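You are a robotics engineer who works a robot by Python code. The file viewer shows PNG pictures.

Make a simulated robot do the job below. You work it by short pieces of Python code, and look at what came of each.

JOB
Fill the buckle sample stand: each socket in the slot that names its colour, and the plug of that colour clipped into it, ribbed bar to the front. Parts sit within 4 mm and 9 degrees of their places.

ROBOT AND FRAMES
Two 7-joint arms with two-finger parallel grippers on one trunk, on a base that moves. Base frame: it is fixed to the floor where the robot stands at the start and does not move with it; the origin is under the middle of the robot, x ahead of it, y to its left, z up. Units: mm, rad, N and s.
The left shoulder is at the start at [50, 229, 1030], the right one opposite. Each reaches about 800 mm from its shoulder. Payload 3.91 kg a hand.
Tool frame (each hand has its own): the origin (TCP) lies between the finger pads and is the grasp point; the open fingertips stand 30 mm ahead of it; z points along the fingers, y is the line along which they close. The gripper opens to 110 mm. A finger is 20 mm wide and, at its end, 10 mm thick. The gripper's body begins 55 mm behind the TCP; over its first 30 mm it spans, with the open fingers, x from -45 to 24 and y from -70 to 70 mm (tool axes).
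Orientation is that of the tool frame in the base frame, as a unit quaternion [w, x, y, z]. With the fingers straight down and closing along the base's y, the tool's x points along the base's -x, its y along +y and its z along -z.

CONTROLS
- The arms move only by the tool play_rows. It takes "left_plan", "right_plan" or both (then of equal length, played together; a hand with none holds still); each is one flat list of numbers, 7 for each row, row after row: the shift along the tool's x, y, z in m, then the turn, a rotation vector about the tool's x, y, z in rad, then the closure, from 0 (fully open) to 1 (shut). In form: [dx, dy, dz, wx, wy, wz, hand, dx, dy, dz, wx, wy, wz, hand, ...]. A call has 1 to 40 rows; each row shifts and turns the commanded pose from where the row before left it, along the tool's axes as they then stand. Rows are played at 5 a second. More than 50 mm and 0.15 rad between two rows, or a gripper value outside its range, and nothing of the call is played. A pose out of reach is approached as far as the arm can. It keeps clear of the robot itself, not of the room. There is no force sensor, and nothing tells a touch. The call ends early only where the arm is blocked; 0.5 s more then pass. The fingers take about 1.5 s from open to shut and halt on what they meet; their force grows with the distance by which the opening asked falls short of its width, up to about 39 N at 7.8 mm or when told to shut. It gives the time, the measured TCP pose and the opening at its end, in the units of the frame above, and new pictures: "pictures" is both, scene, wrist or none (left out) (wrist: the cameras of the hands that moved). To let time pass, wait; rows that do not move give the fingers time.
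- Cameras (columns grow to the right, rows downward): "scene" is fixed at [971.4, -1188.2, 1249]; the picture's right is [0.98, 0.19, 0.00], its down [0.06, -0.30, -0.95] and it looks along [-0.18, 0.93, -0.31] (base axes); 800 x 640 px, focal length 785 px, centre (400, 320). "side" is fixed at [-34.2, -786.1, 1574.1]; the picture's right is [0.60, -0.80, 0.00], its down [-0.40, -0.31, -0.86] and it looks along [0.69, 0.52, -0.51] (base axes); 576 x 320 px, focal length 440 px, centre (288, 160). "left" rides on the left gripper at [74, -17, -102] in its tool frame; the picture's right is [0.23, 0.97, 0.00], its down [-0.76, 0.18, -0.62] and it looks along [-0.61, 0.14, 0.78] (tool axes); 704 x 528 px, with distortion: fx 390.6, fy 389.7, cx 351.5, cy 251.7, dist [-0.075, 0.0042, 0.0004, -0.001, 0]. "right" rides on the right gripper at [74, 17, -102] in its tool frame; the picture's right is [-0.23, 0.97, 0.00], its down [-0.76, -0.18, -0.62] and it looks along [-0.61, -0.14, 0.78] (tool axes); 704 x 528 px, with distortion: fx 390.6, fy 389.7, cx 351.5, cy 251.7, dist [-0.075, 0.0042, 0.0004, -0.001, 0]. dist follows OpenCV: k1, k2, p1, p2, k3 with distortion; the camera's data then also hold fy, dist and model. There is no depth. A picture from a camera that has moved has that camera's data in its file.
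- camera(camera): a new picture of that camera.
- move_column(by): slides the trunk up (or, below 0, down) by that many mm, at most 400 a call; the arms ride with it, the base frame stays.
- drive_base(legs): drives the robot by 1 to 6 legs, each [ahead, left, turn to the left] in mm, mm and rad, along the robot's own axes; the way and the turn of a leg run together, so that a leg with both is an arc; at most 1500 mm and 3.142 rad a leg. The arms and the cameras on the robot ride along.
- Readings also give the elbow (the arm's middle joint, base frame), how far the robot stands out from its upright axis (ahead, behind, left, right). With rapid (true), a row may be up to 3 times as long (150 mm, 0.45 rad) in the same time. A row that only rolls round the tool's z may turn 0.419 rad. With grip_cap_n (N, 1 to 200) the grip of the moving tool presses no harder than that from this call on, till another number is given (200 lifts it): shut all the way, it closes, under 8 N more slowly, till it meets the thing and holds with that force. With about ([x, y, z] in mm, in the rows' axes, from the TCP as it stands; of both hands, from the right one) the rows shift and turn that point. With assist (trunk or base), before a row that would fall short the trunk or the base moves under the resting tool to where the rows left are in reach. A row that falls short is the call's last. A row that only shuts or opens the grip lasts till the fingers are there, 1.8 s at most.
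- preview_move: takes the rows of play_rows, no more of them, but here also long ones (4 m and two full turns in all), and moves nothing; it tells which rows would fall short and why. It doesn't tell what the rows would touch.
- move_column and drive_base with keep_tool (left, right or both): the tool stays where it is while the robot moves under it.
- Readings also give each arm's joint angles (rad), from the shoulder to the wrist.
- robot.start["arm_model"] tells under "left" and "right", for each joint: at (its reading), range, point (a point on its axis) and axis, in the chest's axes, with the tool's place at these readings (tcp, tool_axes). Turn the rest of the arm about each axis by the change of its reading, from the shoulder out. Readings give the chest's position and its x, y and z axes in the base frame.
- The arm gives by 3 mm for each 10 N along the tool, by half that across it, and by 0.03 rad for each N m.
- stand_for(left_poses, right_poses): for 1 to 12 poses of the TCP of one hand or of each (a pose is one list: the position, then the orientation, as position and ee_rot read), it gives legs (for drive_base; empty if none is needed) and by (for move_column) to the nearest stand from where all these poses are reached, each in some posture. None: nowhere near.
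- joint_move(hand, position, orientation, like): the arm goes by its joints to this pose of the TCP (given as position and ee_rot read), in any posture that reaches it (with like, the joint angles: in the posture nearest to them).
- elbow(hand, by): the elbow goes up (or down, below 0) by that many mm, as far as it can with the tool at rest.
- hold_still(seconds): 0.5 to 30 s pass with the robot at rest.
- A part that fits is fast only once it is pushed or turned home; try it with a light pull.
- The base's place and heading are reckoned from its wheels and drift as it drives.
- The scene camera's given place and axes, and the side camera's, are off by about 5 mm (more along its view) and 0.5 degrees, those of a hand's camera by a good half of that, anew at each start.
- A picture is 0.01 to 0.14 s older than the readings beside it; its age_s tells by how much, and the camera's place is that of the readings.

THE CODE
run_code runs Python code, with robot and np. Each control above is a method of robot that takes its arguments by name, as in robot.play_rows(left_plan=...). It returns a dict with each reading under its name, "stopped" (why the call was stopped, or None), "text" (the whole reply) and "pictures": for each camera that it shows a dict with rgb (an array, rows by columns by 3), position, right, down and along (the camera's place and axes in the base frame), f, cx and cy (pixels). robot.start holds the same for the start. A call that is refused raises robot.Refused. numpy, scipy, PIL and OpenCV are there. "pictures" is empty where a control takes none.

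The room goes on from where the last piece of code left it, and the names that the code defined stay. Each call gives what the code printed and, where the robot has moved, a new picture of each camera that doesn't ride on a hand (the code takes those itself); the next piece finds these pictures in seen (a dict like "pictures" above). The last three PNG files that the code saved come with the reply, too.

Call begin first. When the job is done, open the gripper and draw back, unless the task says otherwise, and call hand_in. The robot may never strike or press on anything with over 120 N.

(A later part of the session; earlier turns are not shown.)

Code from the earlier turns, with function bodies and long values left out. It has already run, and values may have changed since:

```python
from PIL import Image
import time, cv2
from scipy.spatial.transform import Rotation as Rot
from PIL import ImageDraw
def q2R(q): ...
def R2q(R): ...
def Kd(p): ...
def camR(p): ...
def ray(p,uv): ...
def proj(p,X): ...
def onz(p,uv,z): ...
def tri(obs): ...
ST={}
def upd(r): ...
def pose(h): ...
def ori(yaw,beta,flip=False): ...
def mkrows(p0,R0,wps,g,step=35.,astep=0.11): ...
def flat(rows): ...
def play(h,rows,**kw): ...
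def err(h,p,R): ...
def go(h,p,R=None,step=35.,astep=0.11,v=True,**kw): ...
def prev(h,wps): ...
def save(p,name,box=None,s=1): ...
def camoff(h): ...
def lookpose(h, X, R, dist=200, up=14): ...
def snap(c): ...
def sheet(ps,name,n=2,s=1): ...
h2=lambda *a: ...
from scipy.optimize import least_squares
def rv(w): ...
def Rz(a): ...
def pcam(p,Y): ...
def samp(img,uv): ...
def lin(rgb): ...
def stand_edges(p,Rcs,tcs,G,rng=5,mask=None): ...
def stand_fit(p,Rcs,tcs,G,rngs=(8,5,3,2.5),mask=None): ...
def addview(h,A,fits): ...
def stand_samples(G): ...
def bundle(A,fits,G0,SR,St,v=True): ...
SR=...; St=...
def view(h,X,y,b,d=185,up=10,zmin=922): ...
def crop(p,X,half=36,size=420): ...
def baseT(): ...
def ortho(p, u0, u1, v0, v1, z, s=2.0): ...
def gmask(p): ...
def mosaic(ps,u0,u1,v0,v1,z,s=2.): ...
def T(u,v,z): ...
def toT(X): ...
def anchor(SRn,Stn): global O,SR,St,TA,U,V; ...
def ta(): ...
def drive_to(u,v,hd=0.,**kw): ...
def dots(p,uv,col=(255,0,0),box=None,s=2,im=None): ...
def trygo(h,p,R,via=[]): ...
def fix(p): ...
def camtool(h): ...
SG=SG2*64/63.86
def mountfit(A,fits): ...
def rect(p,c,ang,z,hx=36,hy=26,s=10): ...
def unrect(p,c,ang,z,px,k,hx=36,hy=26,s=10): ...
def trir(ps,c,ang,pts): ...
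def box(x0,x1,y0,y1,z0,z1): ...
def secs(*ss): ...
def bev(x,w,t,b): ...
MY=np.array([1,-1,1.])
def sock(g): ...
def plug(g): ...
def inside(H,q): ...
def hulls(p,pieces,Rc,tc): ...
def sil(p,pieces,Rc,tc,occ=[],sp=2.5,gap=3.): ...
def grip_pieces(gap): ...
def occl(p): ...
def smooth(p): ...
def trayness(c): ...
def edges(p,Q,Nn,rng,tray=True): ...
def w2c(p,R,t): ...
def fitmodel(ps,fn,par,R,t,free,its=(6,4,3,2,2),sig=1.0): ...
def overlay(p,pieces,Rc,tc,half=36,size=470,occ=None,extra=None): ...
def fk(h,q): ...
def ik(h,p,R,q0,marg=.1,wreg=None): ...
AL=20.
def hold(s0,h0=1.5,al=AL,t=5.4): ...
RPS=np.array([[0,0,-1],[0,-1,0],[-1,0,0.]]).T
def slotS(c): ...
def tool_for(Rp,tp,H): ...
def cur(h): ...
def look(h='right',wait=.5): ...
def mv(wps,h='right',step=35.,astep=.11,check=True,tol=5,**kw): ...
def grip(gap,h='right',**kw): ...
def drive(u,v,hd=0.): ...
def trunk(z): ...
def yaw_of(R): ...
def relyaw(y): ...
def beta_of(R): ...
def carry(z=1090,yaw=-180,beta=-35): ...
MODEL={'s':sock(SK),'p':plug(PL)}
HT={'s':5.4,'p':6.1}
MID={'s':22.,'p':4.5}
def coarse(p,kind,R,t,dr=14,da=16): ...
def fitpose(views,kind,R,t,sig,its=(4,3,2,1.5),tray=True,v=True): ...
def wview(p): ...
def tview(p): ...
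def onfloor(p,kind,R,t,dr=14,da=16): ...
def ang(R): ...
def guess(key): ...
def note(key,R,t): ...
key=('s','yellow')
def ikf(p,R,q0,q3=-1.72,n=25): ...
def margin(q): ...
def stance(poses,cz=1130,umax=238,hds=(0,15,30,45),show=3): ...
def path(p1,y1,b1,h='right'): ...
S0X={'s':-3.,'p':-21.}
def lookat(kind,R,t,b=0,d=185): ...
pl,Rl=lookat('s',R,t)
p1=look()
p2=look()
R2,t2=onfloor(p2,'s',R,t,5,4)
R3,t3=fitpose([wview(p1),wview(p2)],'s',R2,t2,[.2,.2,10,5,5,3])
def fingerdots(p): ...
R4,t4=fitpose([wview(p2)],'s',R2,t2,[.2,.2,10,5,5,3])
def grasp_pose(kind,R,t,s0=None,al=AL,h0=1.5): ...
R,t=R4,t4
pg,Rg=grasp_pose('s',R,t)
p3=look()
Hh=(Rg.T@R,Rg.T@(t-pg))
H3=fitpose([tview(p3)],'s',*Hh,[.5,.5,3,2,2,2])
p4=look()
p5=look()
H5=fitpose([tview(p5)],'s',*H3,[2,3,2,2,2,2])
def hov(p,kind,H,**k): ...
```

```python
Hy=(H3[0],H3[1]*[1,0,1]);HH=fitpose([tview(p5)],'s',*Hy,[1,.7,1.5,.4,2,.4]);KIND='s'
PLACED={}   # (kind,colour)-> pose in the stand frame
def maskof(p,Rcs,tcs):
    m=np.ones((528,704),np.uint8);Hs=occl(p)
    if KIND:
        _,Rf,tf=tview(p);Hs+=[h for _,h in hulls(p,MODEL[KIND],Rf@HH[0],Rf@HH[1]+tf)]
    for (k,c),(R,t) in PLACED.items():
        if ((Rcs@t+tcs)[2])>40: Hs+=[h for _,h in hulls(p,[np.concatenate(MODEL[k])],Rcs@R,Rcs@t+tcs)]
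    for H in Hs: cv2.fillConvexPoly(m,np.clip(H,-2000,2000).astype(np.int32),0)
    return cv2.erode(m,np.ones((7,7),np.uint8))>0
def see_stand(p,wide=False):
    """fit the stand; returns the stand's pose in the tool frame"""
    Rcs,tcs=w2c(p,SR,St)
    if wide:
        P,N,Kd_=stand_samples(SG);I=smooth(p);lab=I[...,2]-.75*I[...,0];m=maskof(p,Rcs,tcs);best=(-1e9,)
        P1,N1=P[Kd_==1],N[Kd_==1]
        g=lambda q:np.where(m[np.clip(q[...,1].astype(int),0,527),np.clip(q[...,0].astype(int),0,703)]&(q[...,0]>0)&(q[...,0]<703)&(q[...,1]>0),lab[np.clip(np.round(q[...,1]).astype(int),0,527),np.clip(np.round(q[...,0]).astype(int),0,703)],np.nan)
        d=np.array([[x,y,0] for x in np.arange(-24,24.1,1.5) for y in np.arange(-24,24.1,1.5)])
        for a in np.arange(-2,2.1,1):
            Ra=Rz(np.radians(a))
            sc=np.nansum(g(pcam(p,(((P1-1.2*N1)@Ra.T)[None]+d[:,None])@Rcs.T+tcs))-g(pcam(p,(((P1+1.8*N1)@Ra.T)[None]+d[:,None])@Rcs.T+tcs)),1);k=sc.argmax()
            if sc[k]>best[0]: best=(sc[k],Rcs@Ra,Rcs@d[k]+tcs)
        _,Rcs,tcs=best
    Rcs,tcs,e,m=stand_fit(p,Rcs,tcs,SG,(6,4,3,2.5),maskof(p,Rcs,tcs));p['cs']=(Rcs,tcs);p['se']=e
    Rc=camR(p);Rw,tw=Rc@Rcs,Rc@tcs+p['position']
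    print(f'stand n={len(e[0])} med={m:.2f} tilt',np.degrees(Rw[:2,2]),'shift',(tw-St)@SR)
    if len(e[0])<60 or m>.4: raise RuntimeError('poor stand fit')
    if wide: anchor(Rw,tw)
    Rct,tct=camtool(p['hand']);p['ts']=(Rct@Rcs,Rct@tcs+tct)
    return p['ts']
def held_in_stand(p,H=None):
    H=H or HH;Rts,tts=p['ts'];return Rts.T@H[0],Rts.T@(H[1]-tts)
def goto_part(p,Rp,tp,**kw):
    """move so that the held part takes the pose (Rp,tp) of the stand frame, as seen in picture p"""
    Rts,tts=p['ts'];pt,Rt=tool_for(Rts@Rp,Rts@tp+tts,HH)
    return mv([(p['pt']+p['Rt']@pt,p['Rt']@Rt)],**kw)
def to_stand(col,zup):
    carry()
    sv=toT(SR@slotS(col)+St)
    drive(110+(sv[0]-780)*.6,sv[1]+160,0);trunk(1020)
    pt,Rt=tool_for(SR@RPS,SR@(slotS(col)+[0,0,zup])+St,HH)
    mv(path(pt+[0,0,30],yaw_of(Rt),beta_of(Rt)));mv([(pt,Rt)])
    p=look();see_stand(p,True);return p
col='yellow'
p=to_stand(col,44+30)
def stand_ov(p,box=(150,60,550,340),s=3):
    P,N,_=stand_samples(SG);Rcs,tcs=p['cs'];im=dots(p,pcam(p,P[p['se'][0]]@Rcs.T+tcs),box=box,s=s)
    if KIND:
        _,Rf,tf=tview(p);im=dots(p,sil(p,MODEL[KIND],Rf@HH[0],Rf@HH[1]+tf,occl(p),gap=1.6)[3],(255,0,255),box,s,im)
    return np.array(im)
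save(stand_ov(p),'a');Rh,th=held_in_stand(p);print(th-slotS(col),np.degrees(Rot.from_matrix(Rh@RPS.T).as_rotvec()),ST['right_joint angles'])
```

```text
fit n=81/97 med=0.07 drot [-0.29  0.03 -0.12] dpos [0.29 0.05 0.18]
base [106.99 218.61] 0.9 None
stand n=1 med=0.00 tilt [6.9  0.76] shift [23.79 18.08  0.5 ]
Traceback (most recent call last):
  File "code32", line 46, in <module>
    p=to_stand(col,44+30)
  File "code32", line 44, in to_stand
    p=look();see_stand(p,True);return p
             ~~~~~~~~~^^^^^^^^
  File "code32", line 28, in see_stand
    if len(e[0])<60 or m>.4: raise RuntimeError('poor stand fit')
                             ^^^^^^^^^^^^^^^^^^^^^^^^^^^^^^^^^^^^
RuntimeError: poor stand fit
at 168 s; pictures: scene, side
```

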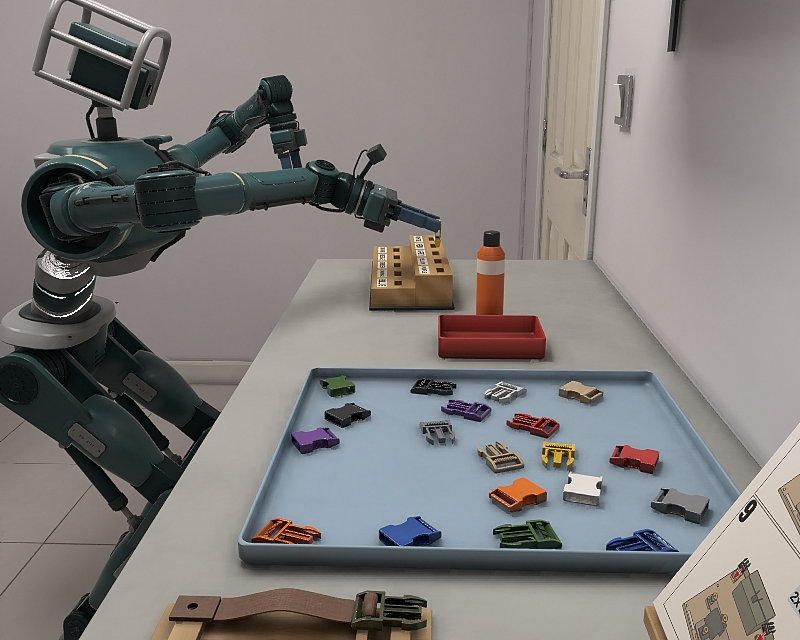

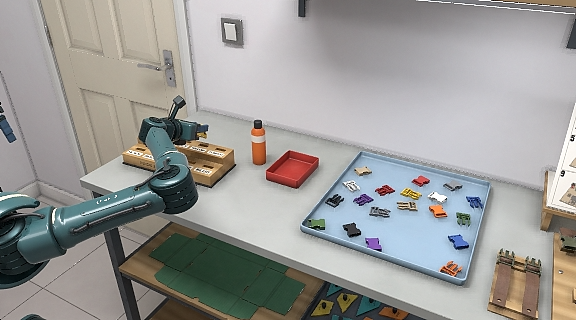

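```python
p=look(wait=0);P,N,_=stand_samples(SG)
dots(p,proj(p,P@SR.T+St),box=(0,0,704,400)).save('a.png')
```

```text
at 168 s; pictures: a.png
```

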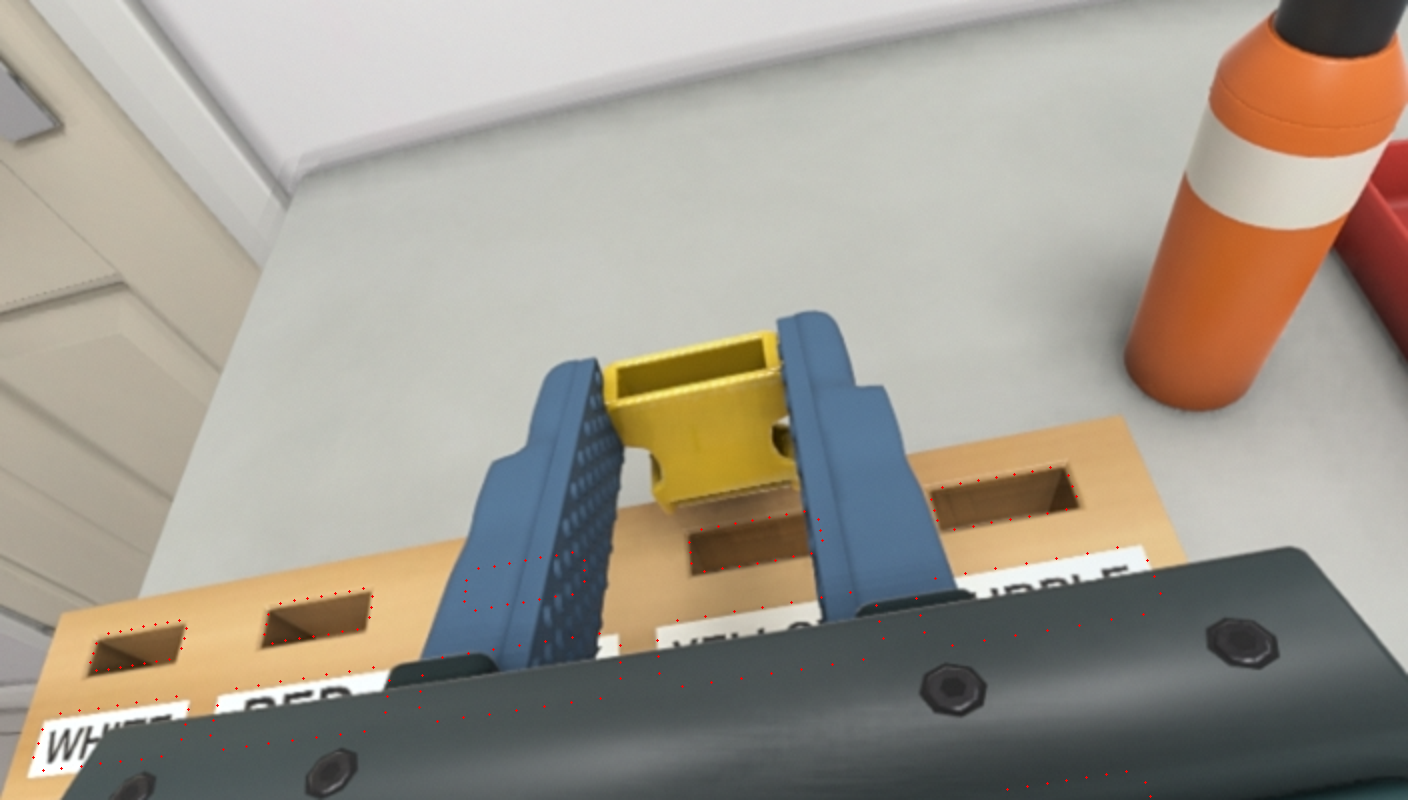

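```python
def stand_fit2(p,Rcs,tcs,rngs,mask,sr,st):
    P,N,_=stand_samples(SG);R0,t0=Rcs.copy(),tcs.copy();x=np.zeros(6);c0=-R0.T@t0
    def ps(x): R=R0@rv(x[:3]);return R,-R@(c0+x[3:])
    for rng in rngs:
        idx,f,n=stand_edges(p,*ps(x),SG,rng,mask)
        def rr(x): R,t=ps(x);return ((pcam(p,P[idx]@R.T+t)-f)*n).sum(1)
        def res(x):
            r=rr(x)/max(.3,rng/5);return np.r_[np.sign(r)*np.sqrt(np.log1p(r*r))*.7,x[:3]/np.radians(sr),x[3:]/st]
        x=least_squares(res,x,x_scale=[.01]*3+[1]*3).x
    return *ps(x),(idx,f,n),np.median(np.abs(rr(x)))
def see_stand(p,wide=False):
    Rcs,tcs=w2c(p,SR,St)
    if wide:
        P,N,Kd_=stand_samples(SG);I=smooth(p);lab=I[...,2]-.75*I[...,0];m=maskof(p,Rcs,tcs);best=(-1e9,)
        P1,N1=P[Kd_==1],N[Kd_==1]
        g=lambda q:np.where(m[np.clip(q[...,1].astype(int),0,527),np.clip(q[...,0].astype(int),0,703)]&(q[...,0]>0)&(q[...,0]<703)&(q[...,1]>0),lab[np.clip(np.round(q[...,1]).astype(int),0,527),np.clip(np.round(q[...,0]).astype(int),0,703)],np.nan)
        d=np.array([[x,y,0] for x in np.arange(-21,21.1,1.5) for y in np.arange(-21,21.1,1.5)])
        for a in np.arange(-2,2.1,1):
            Ra=Rz(np.radians(a))
            sc=np.nansum(g(pcam(p,(((P1-1.2*N1)@Ra.T)[None]+d[:,None])@Rcs.T+tcs))-g(pcam(p,(((P1+1.8*N1)@Ra.T)[None]+d[:,None])@Rcs.T+tcs)),1);k=sc.argmax()
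            if sc[k]>best[0]: best=(sc[k],Rcs@Ra,Rcs@d[k]+tcs)
        _,Rcs,tcs=best
    Rcs,tcs,e,m=stand_fit2(p,Rcs,tcs,(6,4,3,2.5),maskof(p,Rcs,tcs),np.array([.15,.15,1. if wide else .2]),np.array([5,5,1.]) if wide else 1.3);p['cs']=(Rcs,tcs);p['se']=e
    Rc=camR(p);Rw,tw=Rc@Rcs,Rc@tcs+p['position']
    print(f'stand n={len(e[0])} med={m:.2f} tilt',np.degrees(Rw[:2,2]),'shift',(tw-St)@SR)
    if len(e[0])<(70 if wide else 25) or m>.4: raise RuntimeError('poor stand fit')
    if wide: anchor(Rw,tw)
    Rct,tct=camtool(p['hand']);p['ts']=(Rct@Rcs,Rct@tcs+tct)
    return p['ts']
def survey(col):
    y=ang(SR)+180;R=ori(y,-50);X=SR@np.array([45,np.clip(slotS(col)[1],-70,70),10])+St
    pt=lookpose('right',X,R,275,17);mv(path(pt,y,-50));p=look();see_stand(p,True);return p
def hover(col,zup):
    pt,Rt=tool_for(SR@RPS,SR@(slotS(col)+[0,0,zup])+St,HH)
    mv([(np.r_[pt[:2],max(pt[2]+15,1015)],Rt),(pt,Rt)],step=25);p=look();see_stand(p);report(p,col);return p
def report(p,col,ref=None):
    Rh,th=held_in_stand(p);print('held',th-(slotS(col) if ref is None else ref),np.degrees(Rot.from_matrix(Rh@RPS.T).as_rotvec()))
def to_stand(col):
    carry()
    sv=toT(SR@slotS(col)+St)
    drive(110+(sv[0]-780)*.6,sv[1]+160,0);trunk(1020)
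    return survey(col)
p0,R0=cur('right');mv([(p0+[0,0,50],R0)])
ps=survey(col);print(toT(ps['pt']))
p=hover(col,44+14)
sheet([stand_ov(ps,(0,0,704,340),2),stand_ov(p,(0,100,704,380),2)],'a',1)
```

```text
stand n=306 med=0.18 tilt [-0.01  0.03] shift [-0.38 -0.69  0.51]
anchor shift [-0.34 -0.71  0.51] 0.37
[ 658.55   32.18 1026.69]
stand n=88 med=0.11 tilt [0.02 0.07] shift [-0.23  0.32 -0.6 ]
held [-0.74  0.37 58.63] [ 0.02 -0.1  -0.01]
Traceback (most recent call last):
  File "code34", line 47, in <module>
    sheet([stand_ov(ps,(0,0,704,340),2),stand_ov(p,(0,100,704,380),2)],'a',1)
           ^^^^^^^^
NameError: name 'stand_ov' is not defined
at 173 s; pictures: scene, side
```

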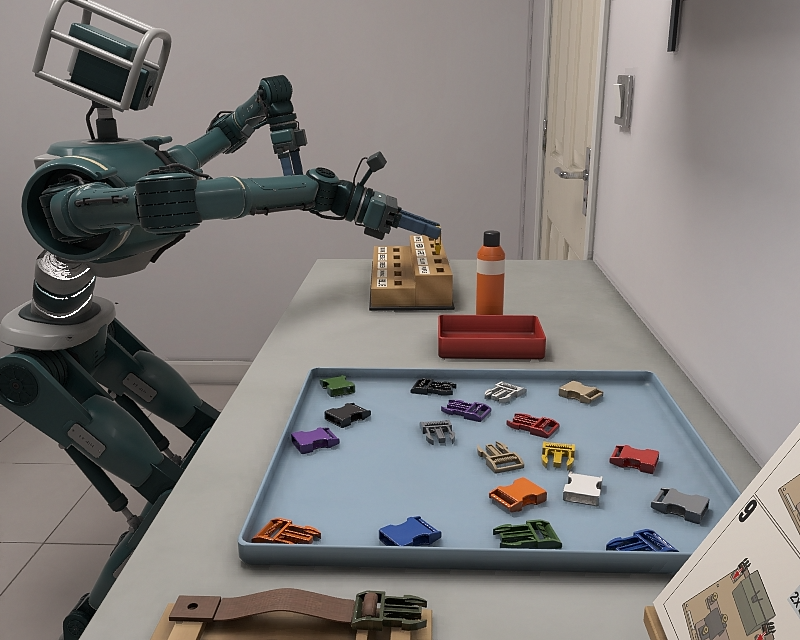

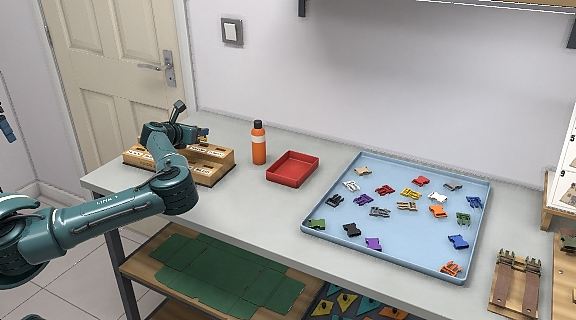

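```python
def stand_ov(p,box=(150,60,550,340),s=3):
    P,N,_=stand_samples(SG);Rcs,tcs=p['cs'];im=dots(p,pcam(p,P[p['se'][0]]@Rcs.T+tcs),box=box,s=s)
    if KIND:
        _,Rf,tf=tview(p);im=dots(p,sil(p,MODEL[KIND],Rf@HH[0],Rf@HH[1]+tf,occl(p),gap=1.6)[3],(255,0,255),box,s,im)
    return np.array(im)
def step(p,col,z,dx=0,dy=0,st=5):
    goto_part(p,RPS,slotS(col)+[dx,dy,z],step=st,astep=.03);p=look();see_stand(p);report(p,col);return p
BOX=(270,140,450,300)
pa=step(p,col,46);pb=step(pa,col,36)
sheet([stand_ov(q,BOX,2.6) for q in (p,pa,pb)],'a',3)
```

```text
stand n=100 med=0.15 tilt [-0.02  0.07] shift [ 0.69 -0.46  0.56]
held [-0.59 -0.73 45.27] [ 0.05 -0.09  0.01]
stand n=94 med=0.21 tilt [0.1  0.01] shift [-0.74  0.37 -0.49]
held [ 0.4  -0.73 35.79] [-0.01 -0.15 -0.04]
at 175 s; pictures: scene, side, a.png
```

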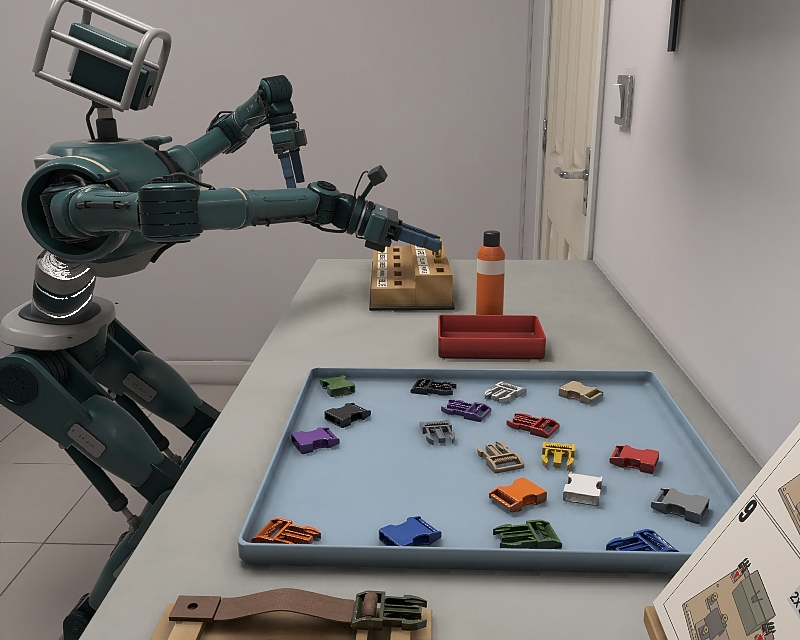

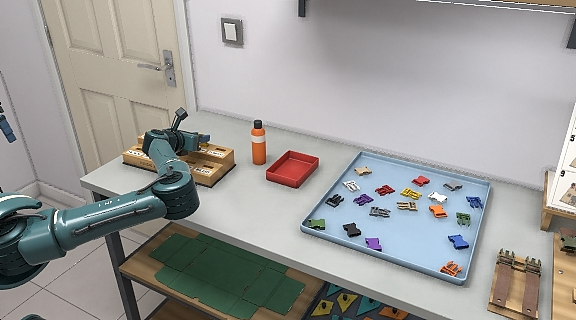

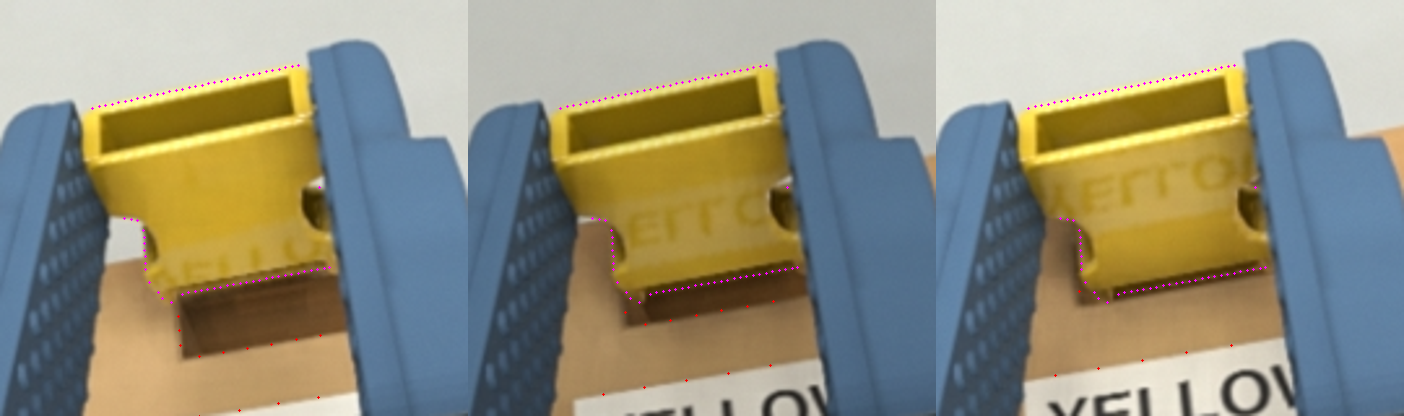

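```python
pc=step(pb,col,27);pd=step(pc,col,22);pe=step(pd,col,19,st=2)
sheet([stand_ov(q,BOX,2.6) for q in (pc,pd,pe)],'a',3)
```

```text
stand n=98 med=0.16 tilt [ 0.02 -0.  ] shift [-0.59  0.33  0.34]
held [ 0.48  0.27 27.13] [-0.02 -0.18 -0.06]
stand n=118 med=0.17 tilt [-0.    0.06] shift [-0.21 -0.04 -0.71]
held [ 0.45  0.36 22.47] [-0.04  0.12 -0.05]
stand n=113 med=0.18 tilt [ 0.06 -0.06] shift [-0.91  0.75  0.62]
held [ 0.5   0.19 18.84] [ 0.    0.17 -0.06]
at 179 s; pictures: scene, side, a.png
```

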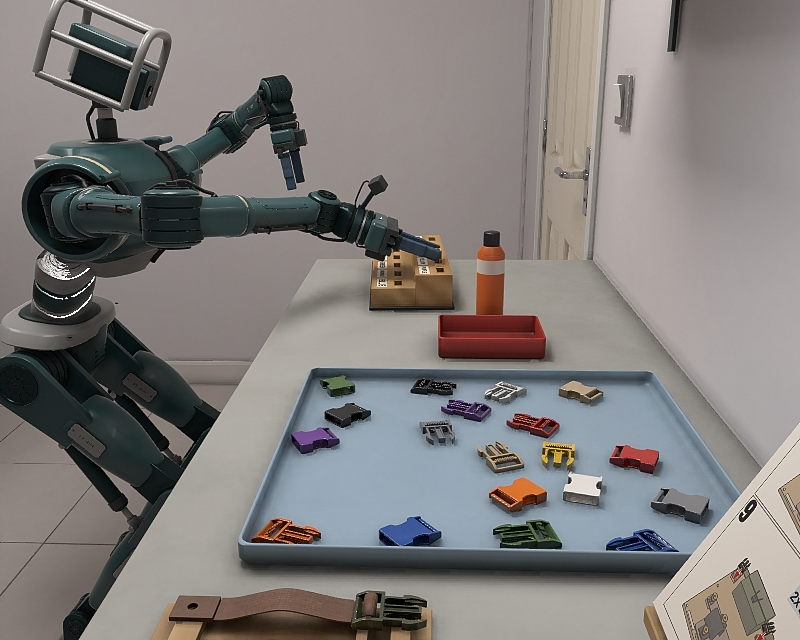

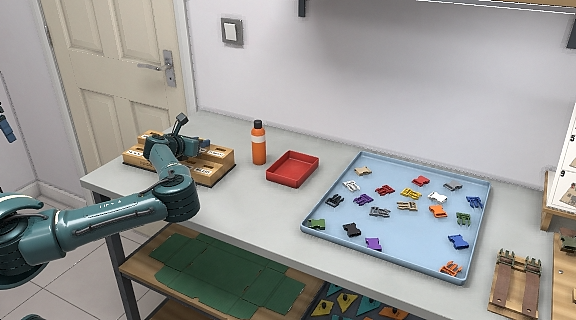

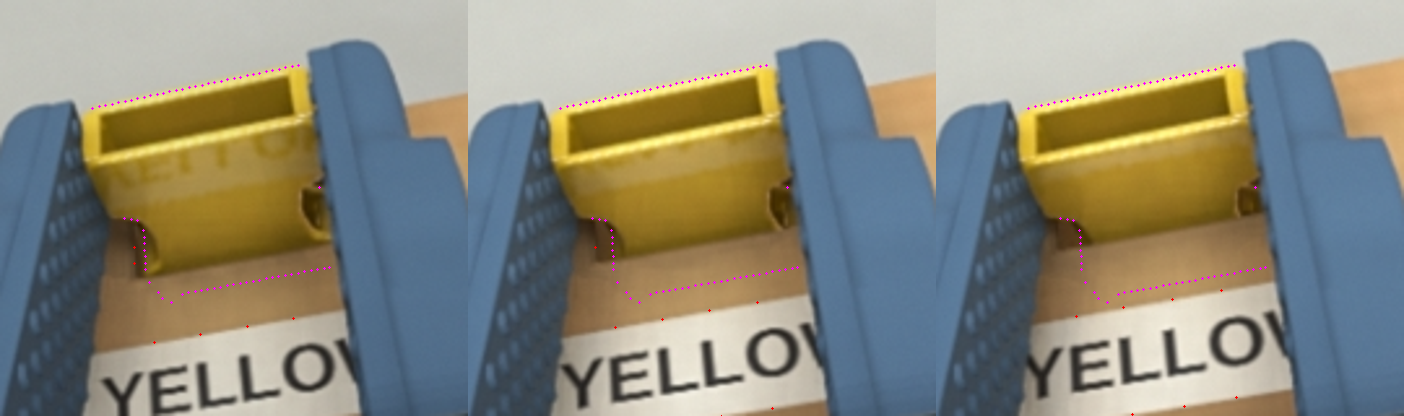

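```python
def planeview(p,Rc,tc,x=0,hy=20,hz=9,s=20):
    yy,zz=np.meshgrid(np.arange(hy,-hy,-1/s),np.arange(-hz,hz,1/s))
    P=np.stack([0*yy+x,-yy,zz],-1);uv=pcam(p,P@Rc.T+tc).astype(np.float32)
    im=Image.fromarray(cv2.remap(p['rgb'],uv[...,0],uv[...,1],cv2.INTER_CUBIC));dr=ImageDraw.Draw(im)
    for y in range(-hy,hy,2): dr.line([((y+hy)*s,0),((y+hy)*s,8)],fill='red');dr.text(((y+hy)*s-6,10),str(y),fill='red')
    for z in range(-hz+1,hz,2): dr.line([(0,(z+hz)*s),(8,(z+hz)*s)],fill='red');dr.text((10,(z+hz)*s-5),str(z),fill='red')
    return np.array(im)
_,Rf,tf=tview(pd);v1=planeview(pd,Rf@HH[0],Rf@HH[1]+tf)
grip(44);KIND=None;PLACED[('s',col)]=(RPS,slotS(col)+[0,0,18])
pf=look();see_stand(pf)
p0,R0=cur('right');mv([(p0+[0,0,28]-SR[:,0]*5,R0)],step=10)
pg_=look();see_stand(pg_)
v2=planeview(pg_,pg_['cs'][0]@RPS,pg_['cs'][0]@(slotS(col)+[0,0,18])+pg_['cs'][1])
sheet([v1,v2],'a',1);sheet([stand_ov(q,BOX,2.6) for q in (pf,pg_)],'b',3)
```

```text
stand n=105 med=0.18 tilt [-0.01  0.02] shift [0.87 0.15 0.16]
stand n=88 med=0.19 tilt [0.06 0.05] shift [-0.58  1.4  -0.21]
at 182 s; pictures: scene, side, a.png, b.png
```

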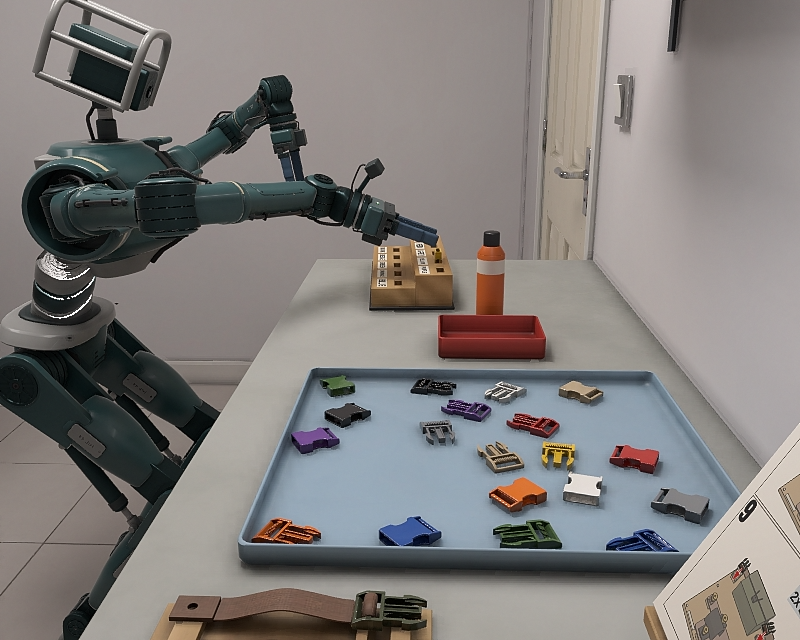

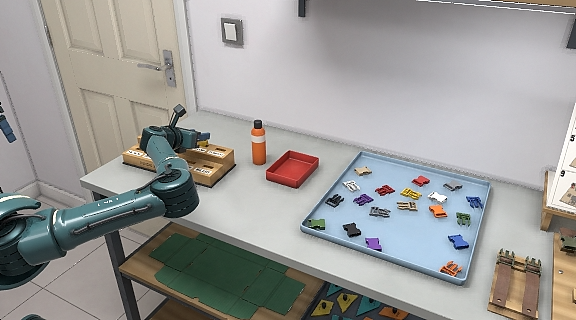

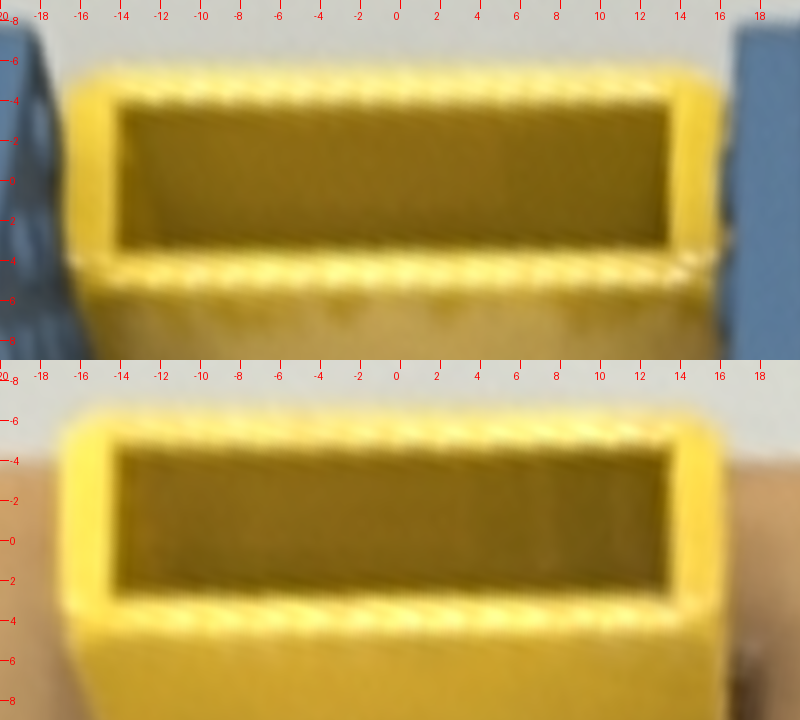

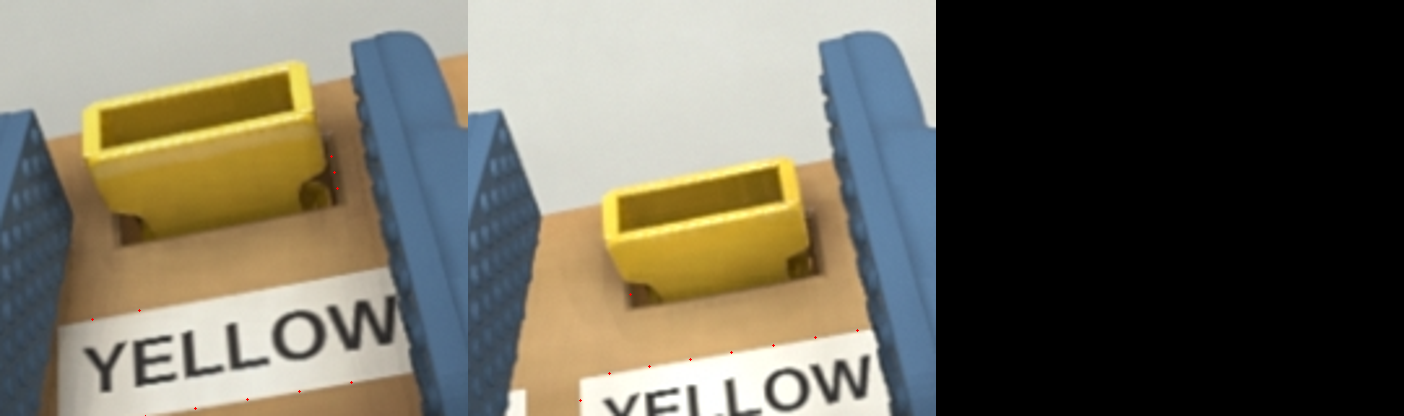

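```python
PLACED[('s',col)]=(RPS,slotS(col)+[0,0,19])
def leave():
    p0,R0=cur('right');mv([(np.r_[p0[:2],max(p0[2],1030)]-SR[:,0]*10,R0)]);carry();trunk(1130)
def to_tray(key,extra=[],**kw):
    R,t=guess(key);st=stance([grasp_pose(key[0],R,t),lookat(key[0],R,t)]+extra,show=1,**kw)
    if st is None: raise RuntimeError('no stance')
    u,v,hd=st
    if abs(baseT()[2]-ta()-hd)>3 and toT(baseT()[0])[0]<200: drive(min(u,190),v,hd)
    drive(u,v,hd)
def find(key,b=0,dy=0,dr=14,da=16):
    R,t=guess(key);Rl=ori(ang(R)+dy,b);pl=lookpose('right',t+R[:,0]*MID[key[0]],Rl,185,12);pl[2]=max(pl[2],928)
    p0,_=cur('right')
    if p0[2]>980: mv(path(pl+[0,0,60],ang(R)+dy,b));mv([(pl,Rl)])
    else: mv(path(pl,ang(R)+dy,b))
    p=look();R,t=onfloor(p,key[0],R,t,dr,da);note(key,R,t);return p,R,t
leave();key=('p','yellow');to_tray(key)
p1,R,t=find(key)
sheet([overlay(p1,MODEL['p'],*w2c(p1,R,t)),p1['rgb']],'a');print(ST['right_joint angles'])
```

```text
(np.float64(0.34), 238, -380, 30, [1.65, 1.19, -1.72, 1.26, -1.52, 1.51, -0.86])
base [ 184.14 -384.29] 29.6 None
base [ 241.95 -382.59] 29.7 None
coarse 0.23 fit n=121/391 med=0.17 drot [0.03 0.   0.72] dpos [-0.48  1.2   0.13]
('p', 'yellow') (np.float64(910.1), np.float64(-587.1), np.float64(-100.3)) z 867.93
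[1.74, 1.171, -1.85, 1.265, -1.471, 1.473, -0.853]
at 199 s; pictures: scene, side, a.png
```

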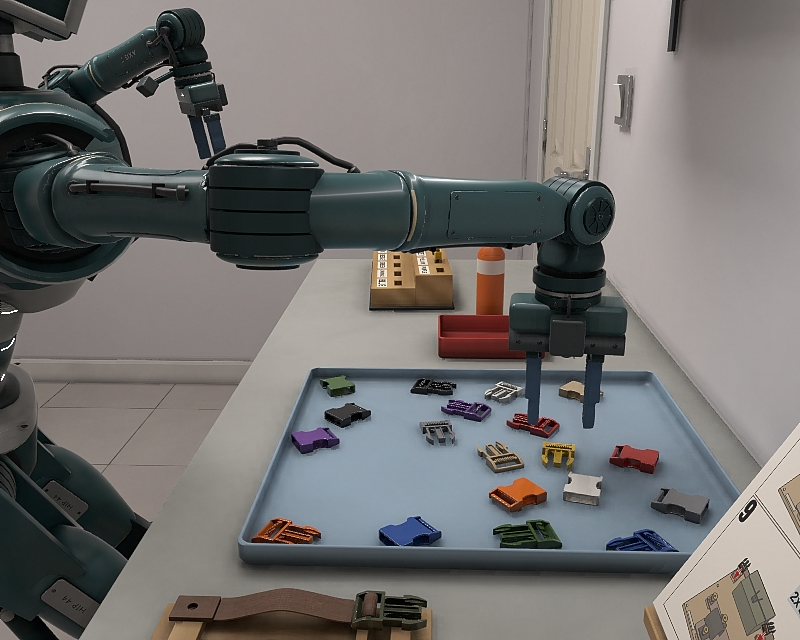

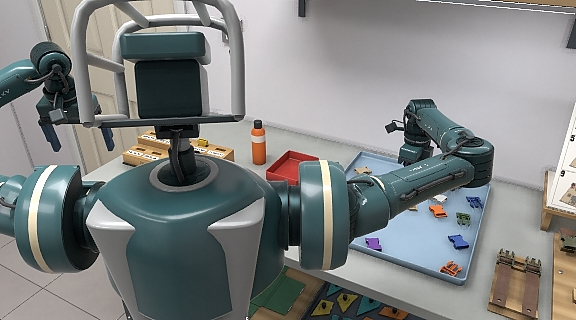

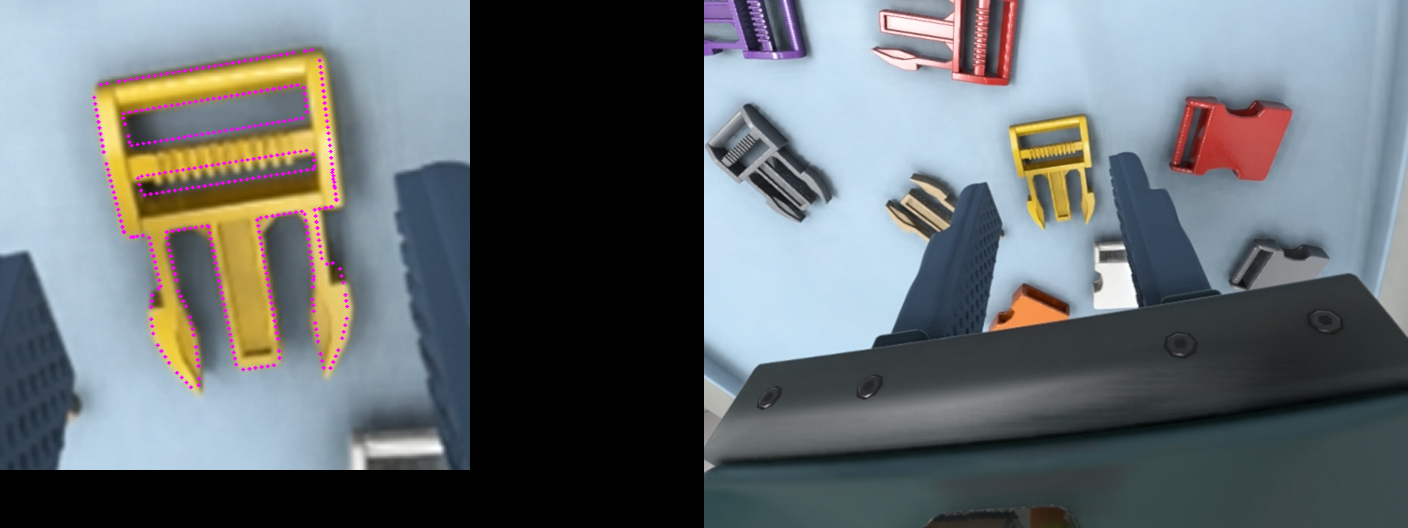

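```python
grip(110);X=t+R[:,0]*4.5;y0=ang(R);PV=[]
for dy,b in [(0,-25),(0,25),(50,20),(95,40),(95,5),(-50,0),(-100,-15),(-170,10),(-170,-20)]:
    Rl=ori(y0+dy,b);d=175
    while True:
        pl=lookpose('right',X,Rl,d,10)
        if pl[2]>=918: break
        d+=4
    try:
        mv(path(pl,y0+dy,b));PV.append(look())
    except RuntimeError as e: print(dy,b,str(e)[:150])
sheet([crop(p,X,36,460) for p in PV],'a',3)
```

```text
at 226 s; pictures: scene, side, a.png
```

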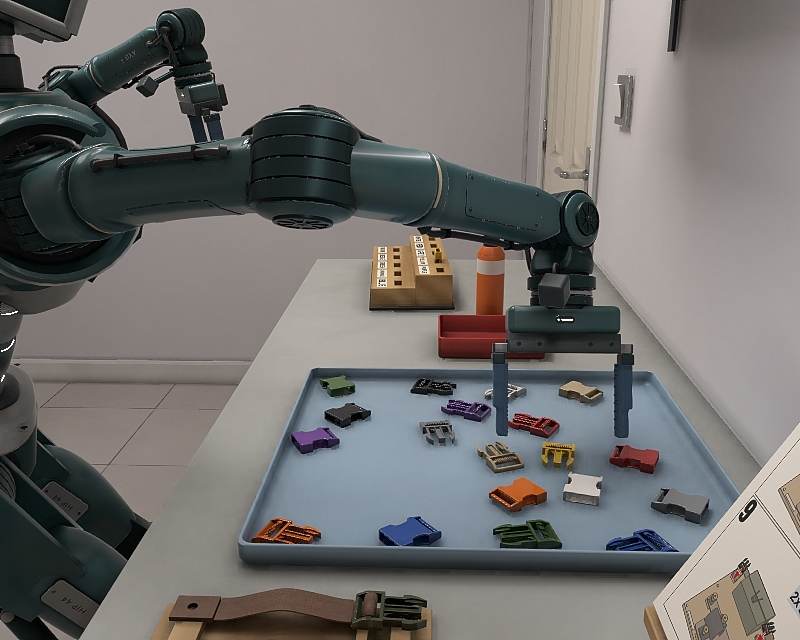

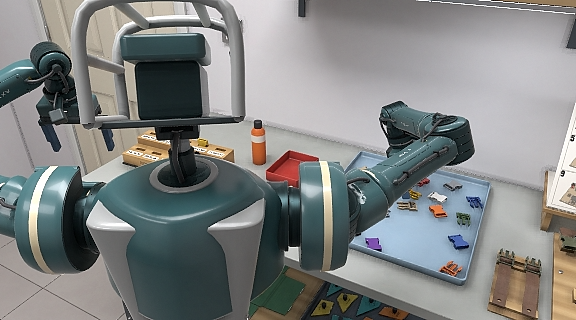

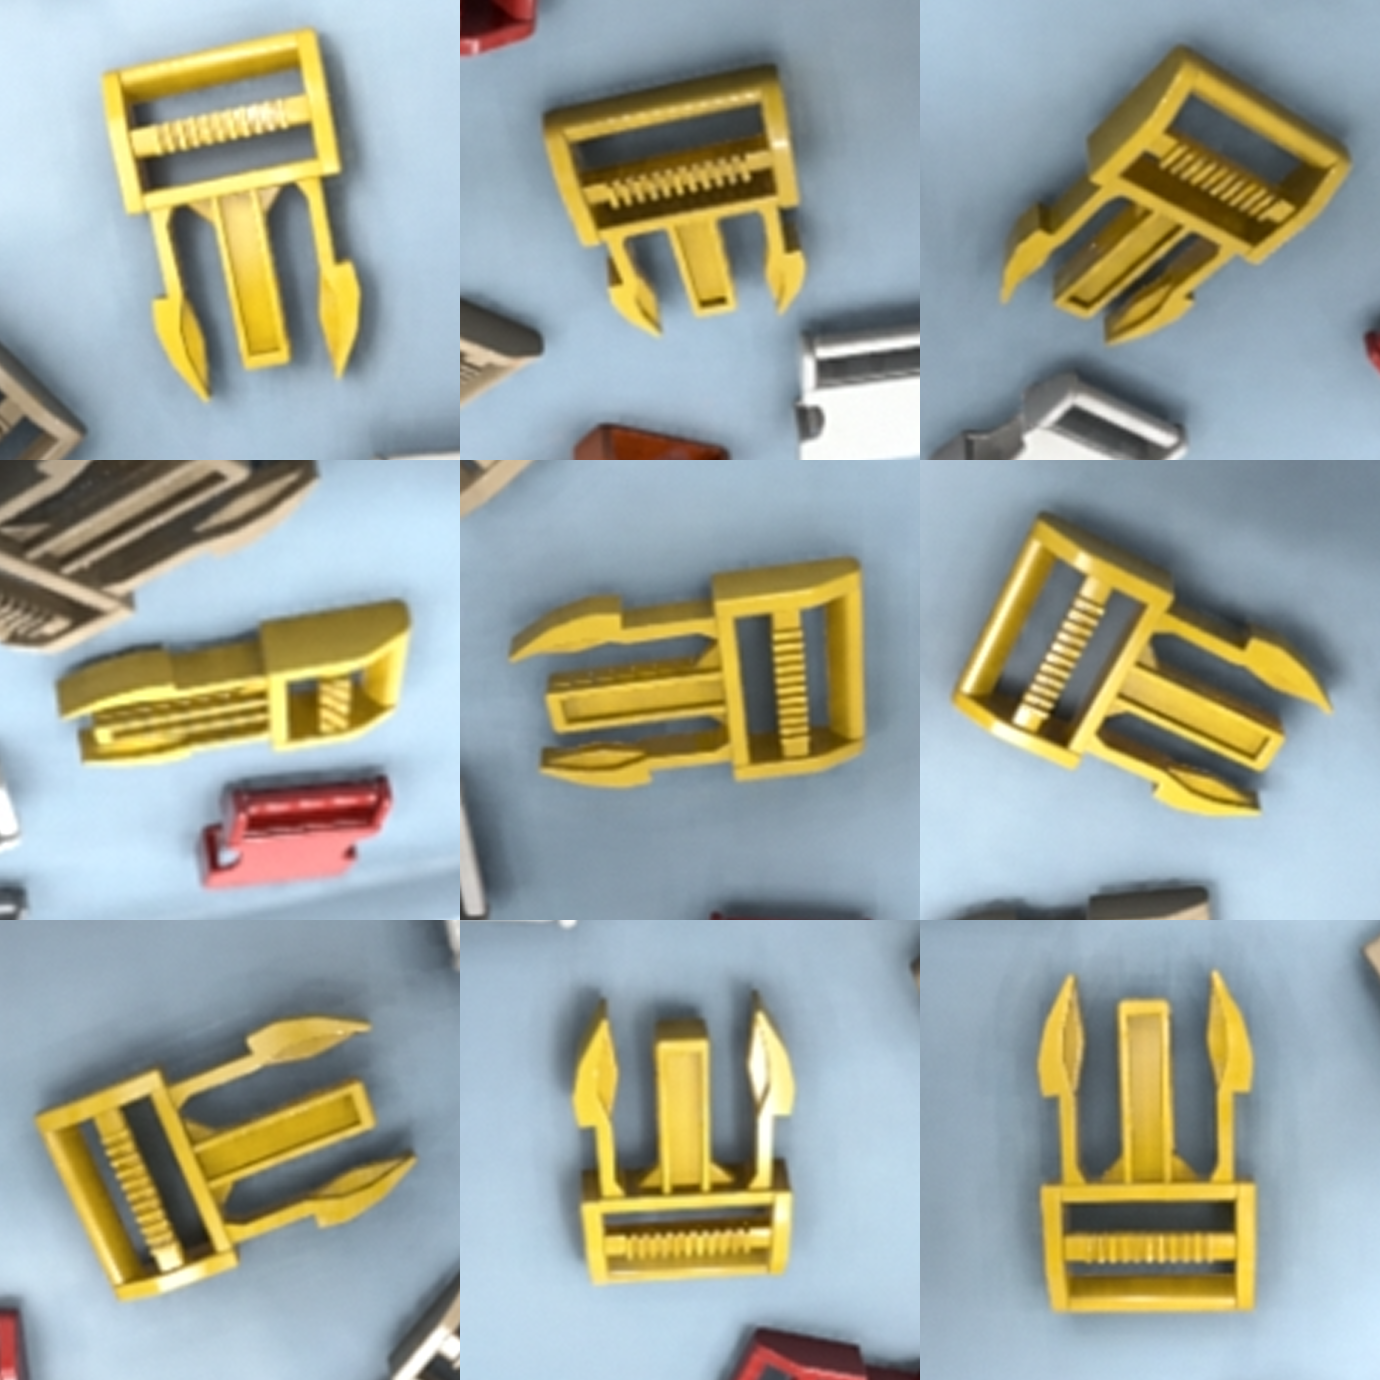

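```python
CH=[None]
edges0=edges
def edges(p,Q,Nn,rng,tray=True):
    if CH[0] is None: return edges0(p,Q,Nn,rng,tray)
    I=smooth(p)@np.array(CH[0],float);s=np.arange(-rng-2,rng+2.01,.25);c=samp(I,Q[:,None]+s[None,:,None]*Nn[:,None])
    g=c[:,:-4]-c[:,4:];sc=s[2:-2];k=(g*(np.abs(sc)<=rng)).argmax(1);ar=np.arange(len(k));gm=g[ar,k]
    w=np.clip(g-.6*gm[:,None],0,None)*(np.abs(sc[None]-sc[k][:,None])<=1.3);off=(w*sc).sum(1)/(w.sum(1)+1e-9)
    return Q+off[:,None]*Nn,(gm>12)&(np.abs(off)<rng)
def plug(g):
    g=type('G',(),g)
    P=[box(g.xs,0,-g.w,g.w,-g.t,g.t),
       np.array([[x,y,z] for y in(-g.wi,g.wi) for x,z in((g.xe,g.te0),(g.xe,g.te1),(g.xe1,g.te2),(g.xe2,g.te3))]),
       box(g.r0,g.r1,-g.wi,g.wi,g.rz0,g.rz1),secs((0,-g.gw,g.gw,-g.gt,g.gt),(g.gl,-g.gw,g.gw,-g.gt2,g.gt2))]
    S=[secs((0,g.wi,g.w,-g.t,g.t),(g.xm,g.wi,g.wm,-g.t,g.t),(g.xe,g.wi,g.we,g.te0,g.te1)),
       secs((0,g.a0,g.a1,-g.at,g.at),(g.hx,g.a0,g.a1,-g.at,g.at)),
       secs((g.hx,g.hi,g.hy,-g.ht,g.ht),(g.bx,g.bi,g.by,-g.ht,g.ht),(25,g.ci,g.cy,-g.ct,g.ct),(g.tx,g.ty-.3,g.ty+.3,-g.tt,g.tt))]
    return P+S+[s*MY for s in S]
PL0=dict(w=16.3,t=5.4,xs=-2.8,xm=-11.5,wm=16.3,xe=-21.5,we=16.,te0=-4.8,te1=0.5,xe1=-19.5,te2=1.,xe2=-17.5,te3=-5,wi=13.4,r0=-12.6,r1=-8.5,rz0=-1.,rz1=3.,gl=27.4,gw=3.6,gt=3.3,gt2=3.,
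         a0=10.7,a1=13.,at=3.3,ht=3.3,hx=13.6,hy=15.5,hi=10.7,bx=19,by=15.6,bi=9.5,ci=9.8,cy=13.7,ct=3.2,tx=31.5,ty=10.6,tt=2.7)
CH[0]=[1,0,-1];t0=time.time()
Rp,tp,dvp,PL=fitmodel(PV,plug,PL0,R,np.r_[t[:2],867.2],list(PL0),its=(5,3,2,2,1.5),sig=1.)
CH[0]=None
print(time.time()-t0,tp,Rp[2],{k:round(float(v),1) for k,v in PL.items()})
sheet([overlay(p,plug(PL),*w2c(p,Rp,tp+d),size=460) for p,d in zip(PV,dvp)],'a',3)
```

```text
n [335, 200, 197, 103, 293, 263, 289, 230, 319] med 0.4 dv [[1.4, 0.2, 0.6], [0.1, 0.3, -0.5], [-0.3, 0.3, -0.6], [0.4, 0.0, 1.2], [-0.7, -0.1, -0.3], [-0.3, -0.4, 0.2], [-1.1, -0.1, -0.7], [0.5, 0.4, 0.5], [-0.0, -0.7, -0.3]]
4.212245464324951 [ 993.53 -433.59  867.57] [0. 0. 1.] {'w': 16.4, 't': 4.0, 'xs': -2.5, 'xm': -13.6, 'wm': 16.5, 'xe': -21.4, 'we': 16.3, 'te0': -3.5, 'te1': 0.1, 'xe1': -18.3, 'te2': 0.1, 'xe2': -16.4, 'te3': -3.4, 'wi': 13.4, 'r0': -12.0, 'r1': -8.0, 'rz0': 0.6, 'rz1': 3.8, 'gl': 27.2, 'gw': 3.7, 'gt': 2.9, 'gt2': 2.8, 'a0': 10.9, 'a1': 13.1, 'at': 2.9, 'ht': 2.9, 'hx': 13.8, 'hy': 15.6, 'hi': 11.6, 'bx': 19.0, 'by': 16.0, 'bi': 9.6, 'ci': 9.9, 'cy': 14.2, 'ct': 2.8, 'tx': 30.9, 'ty': 10.7, 'tt': 2.8}
at 226 s; pictures: a.png
```

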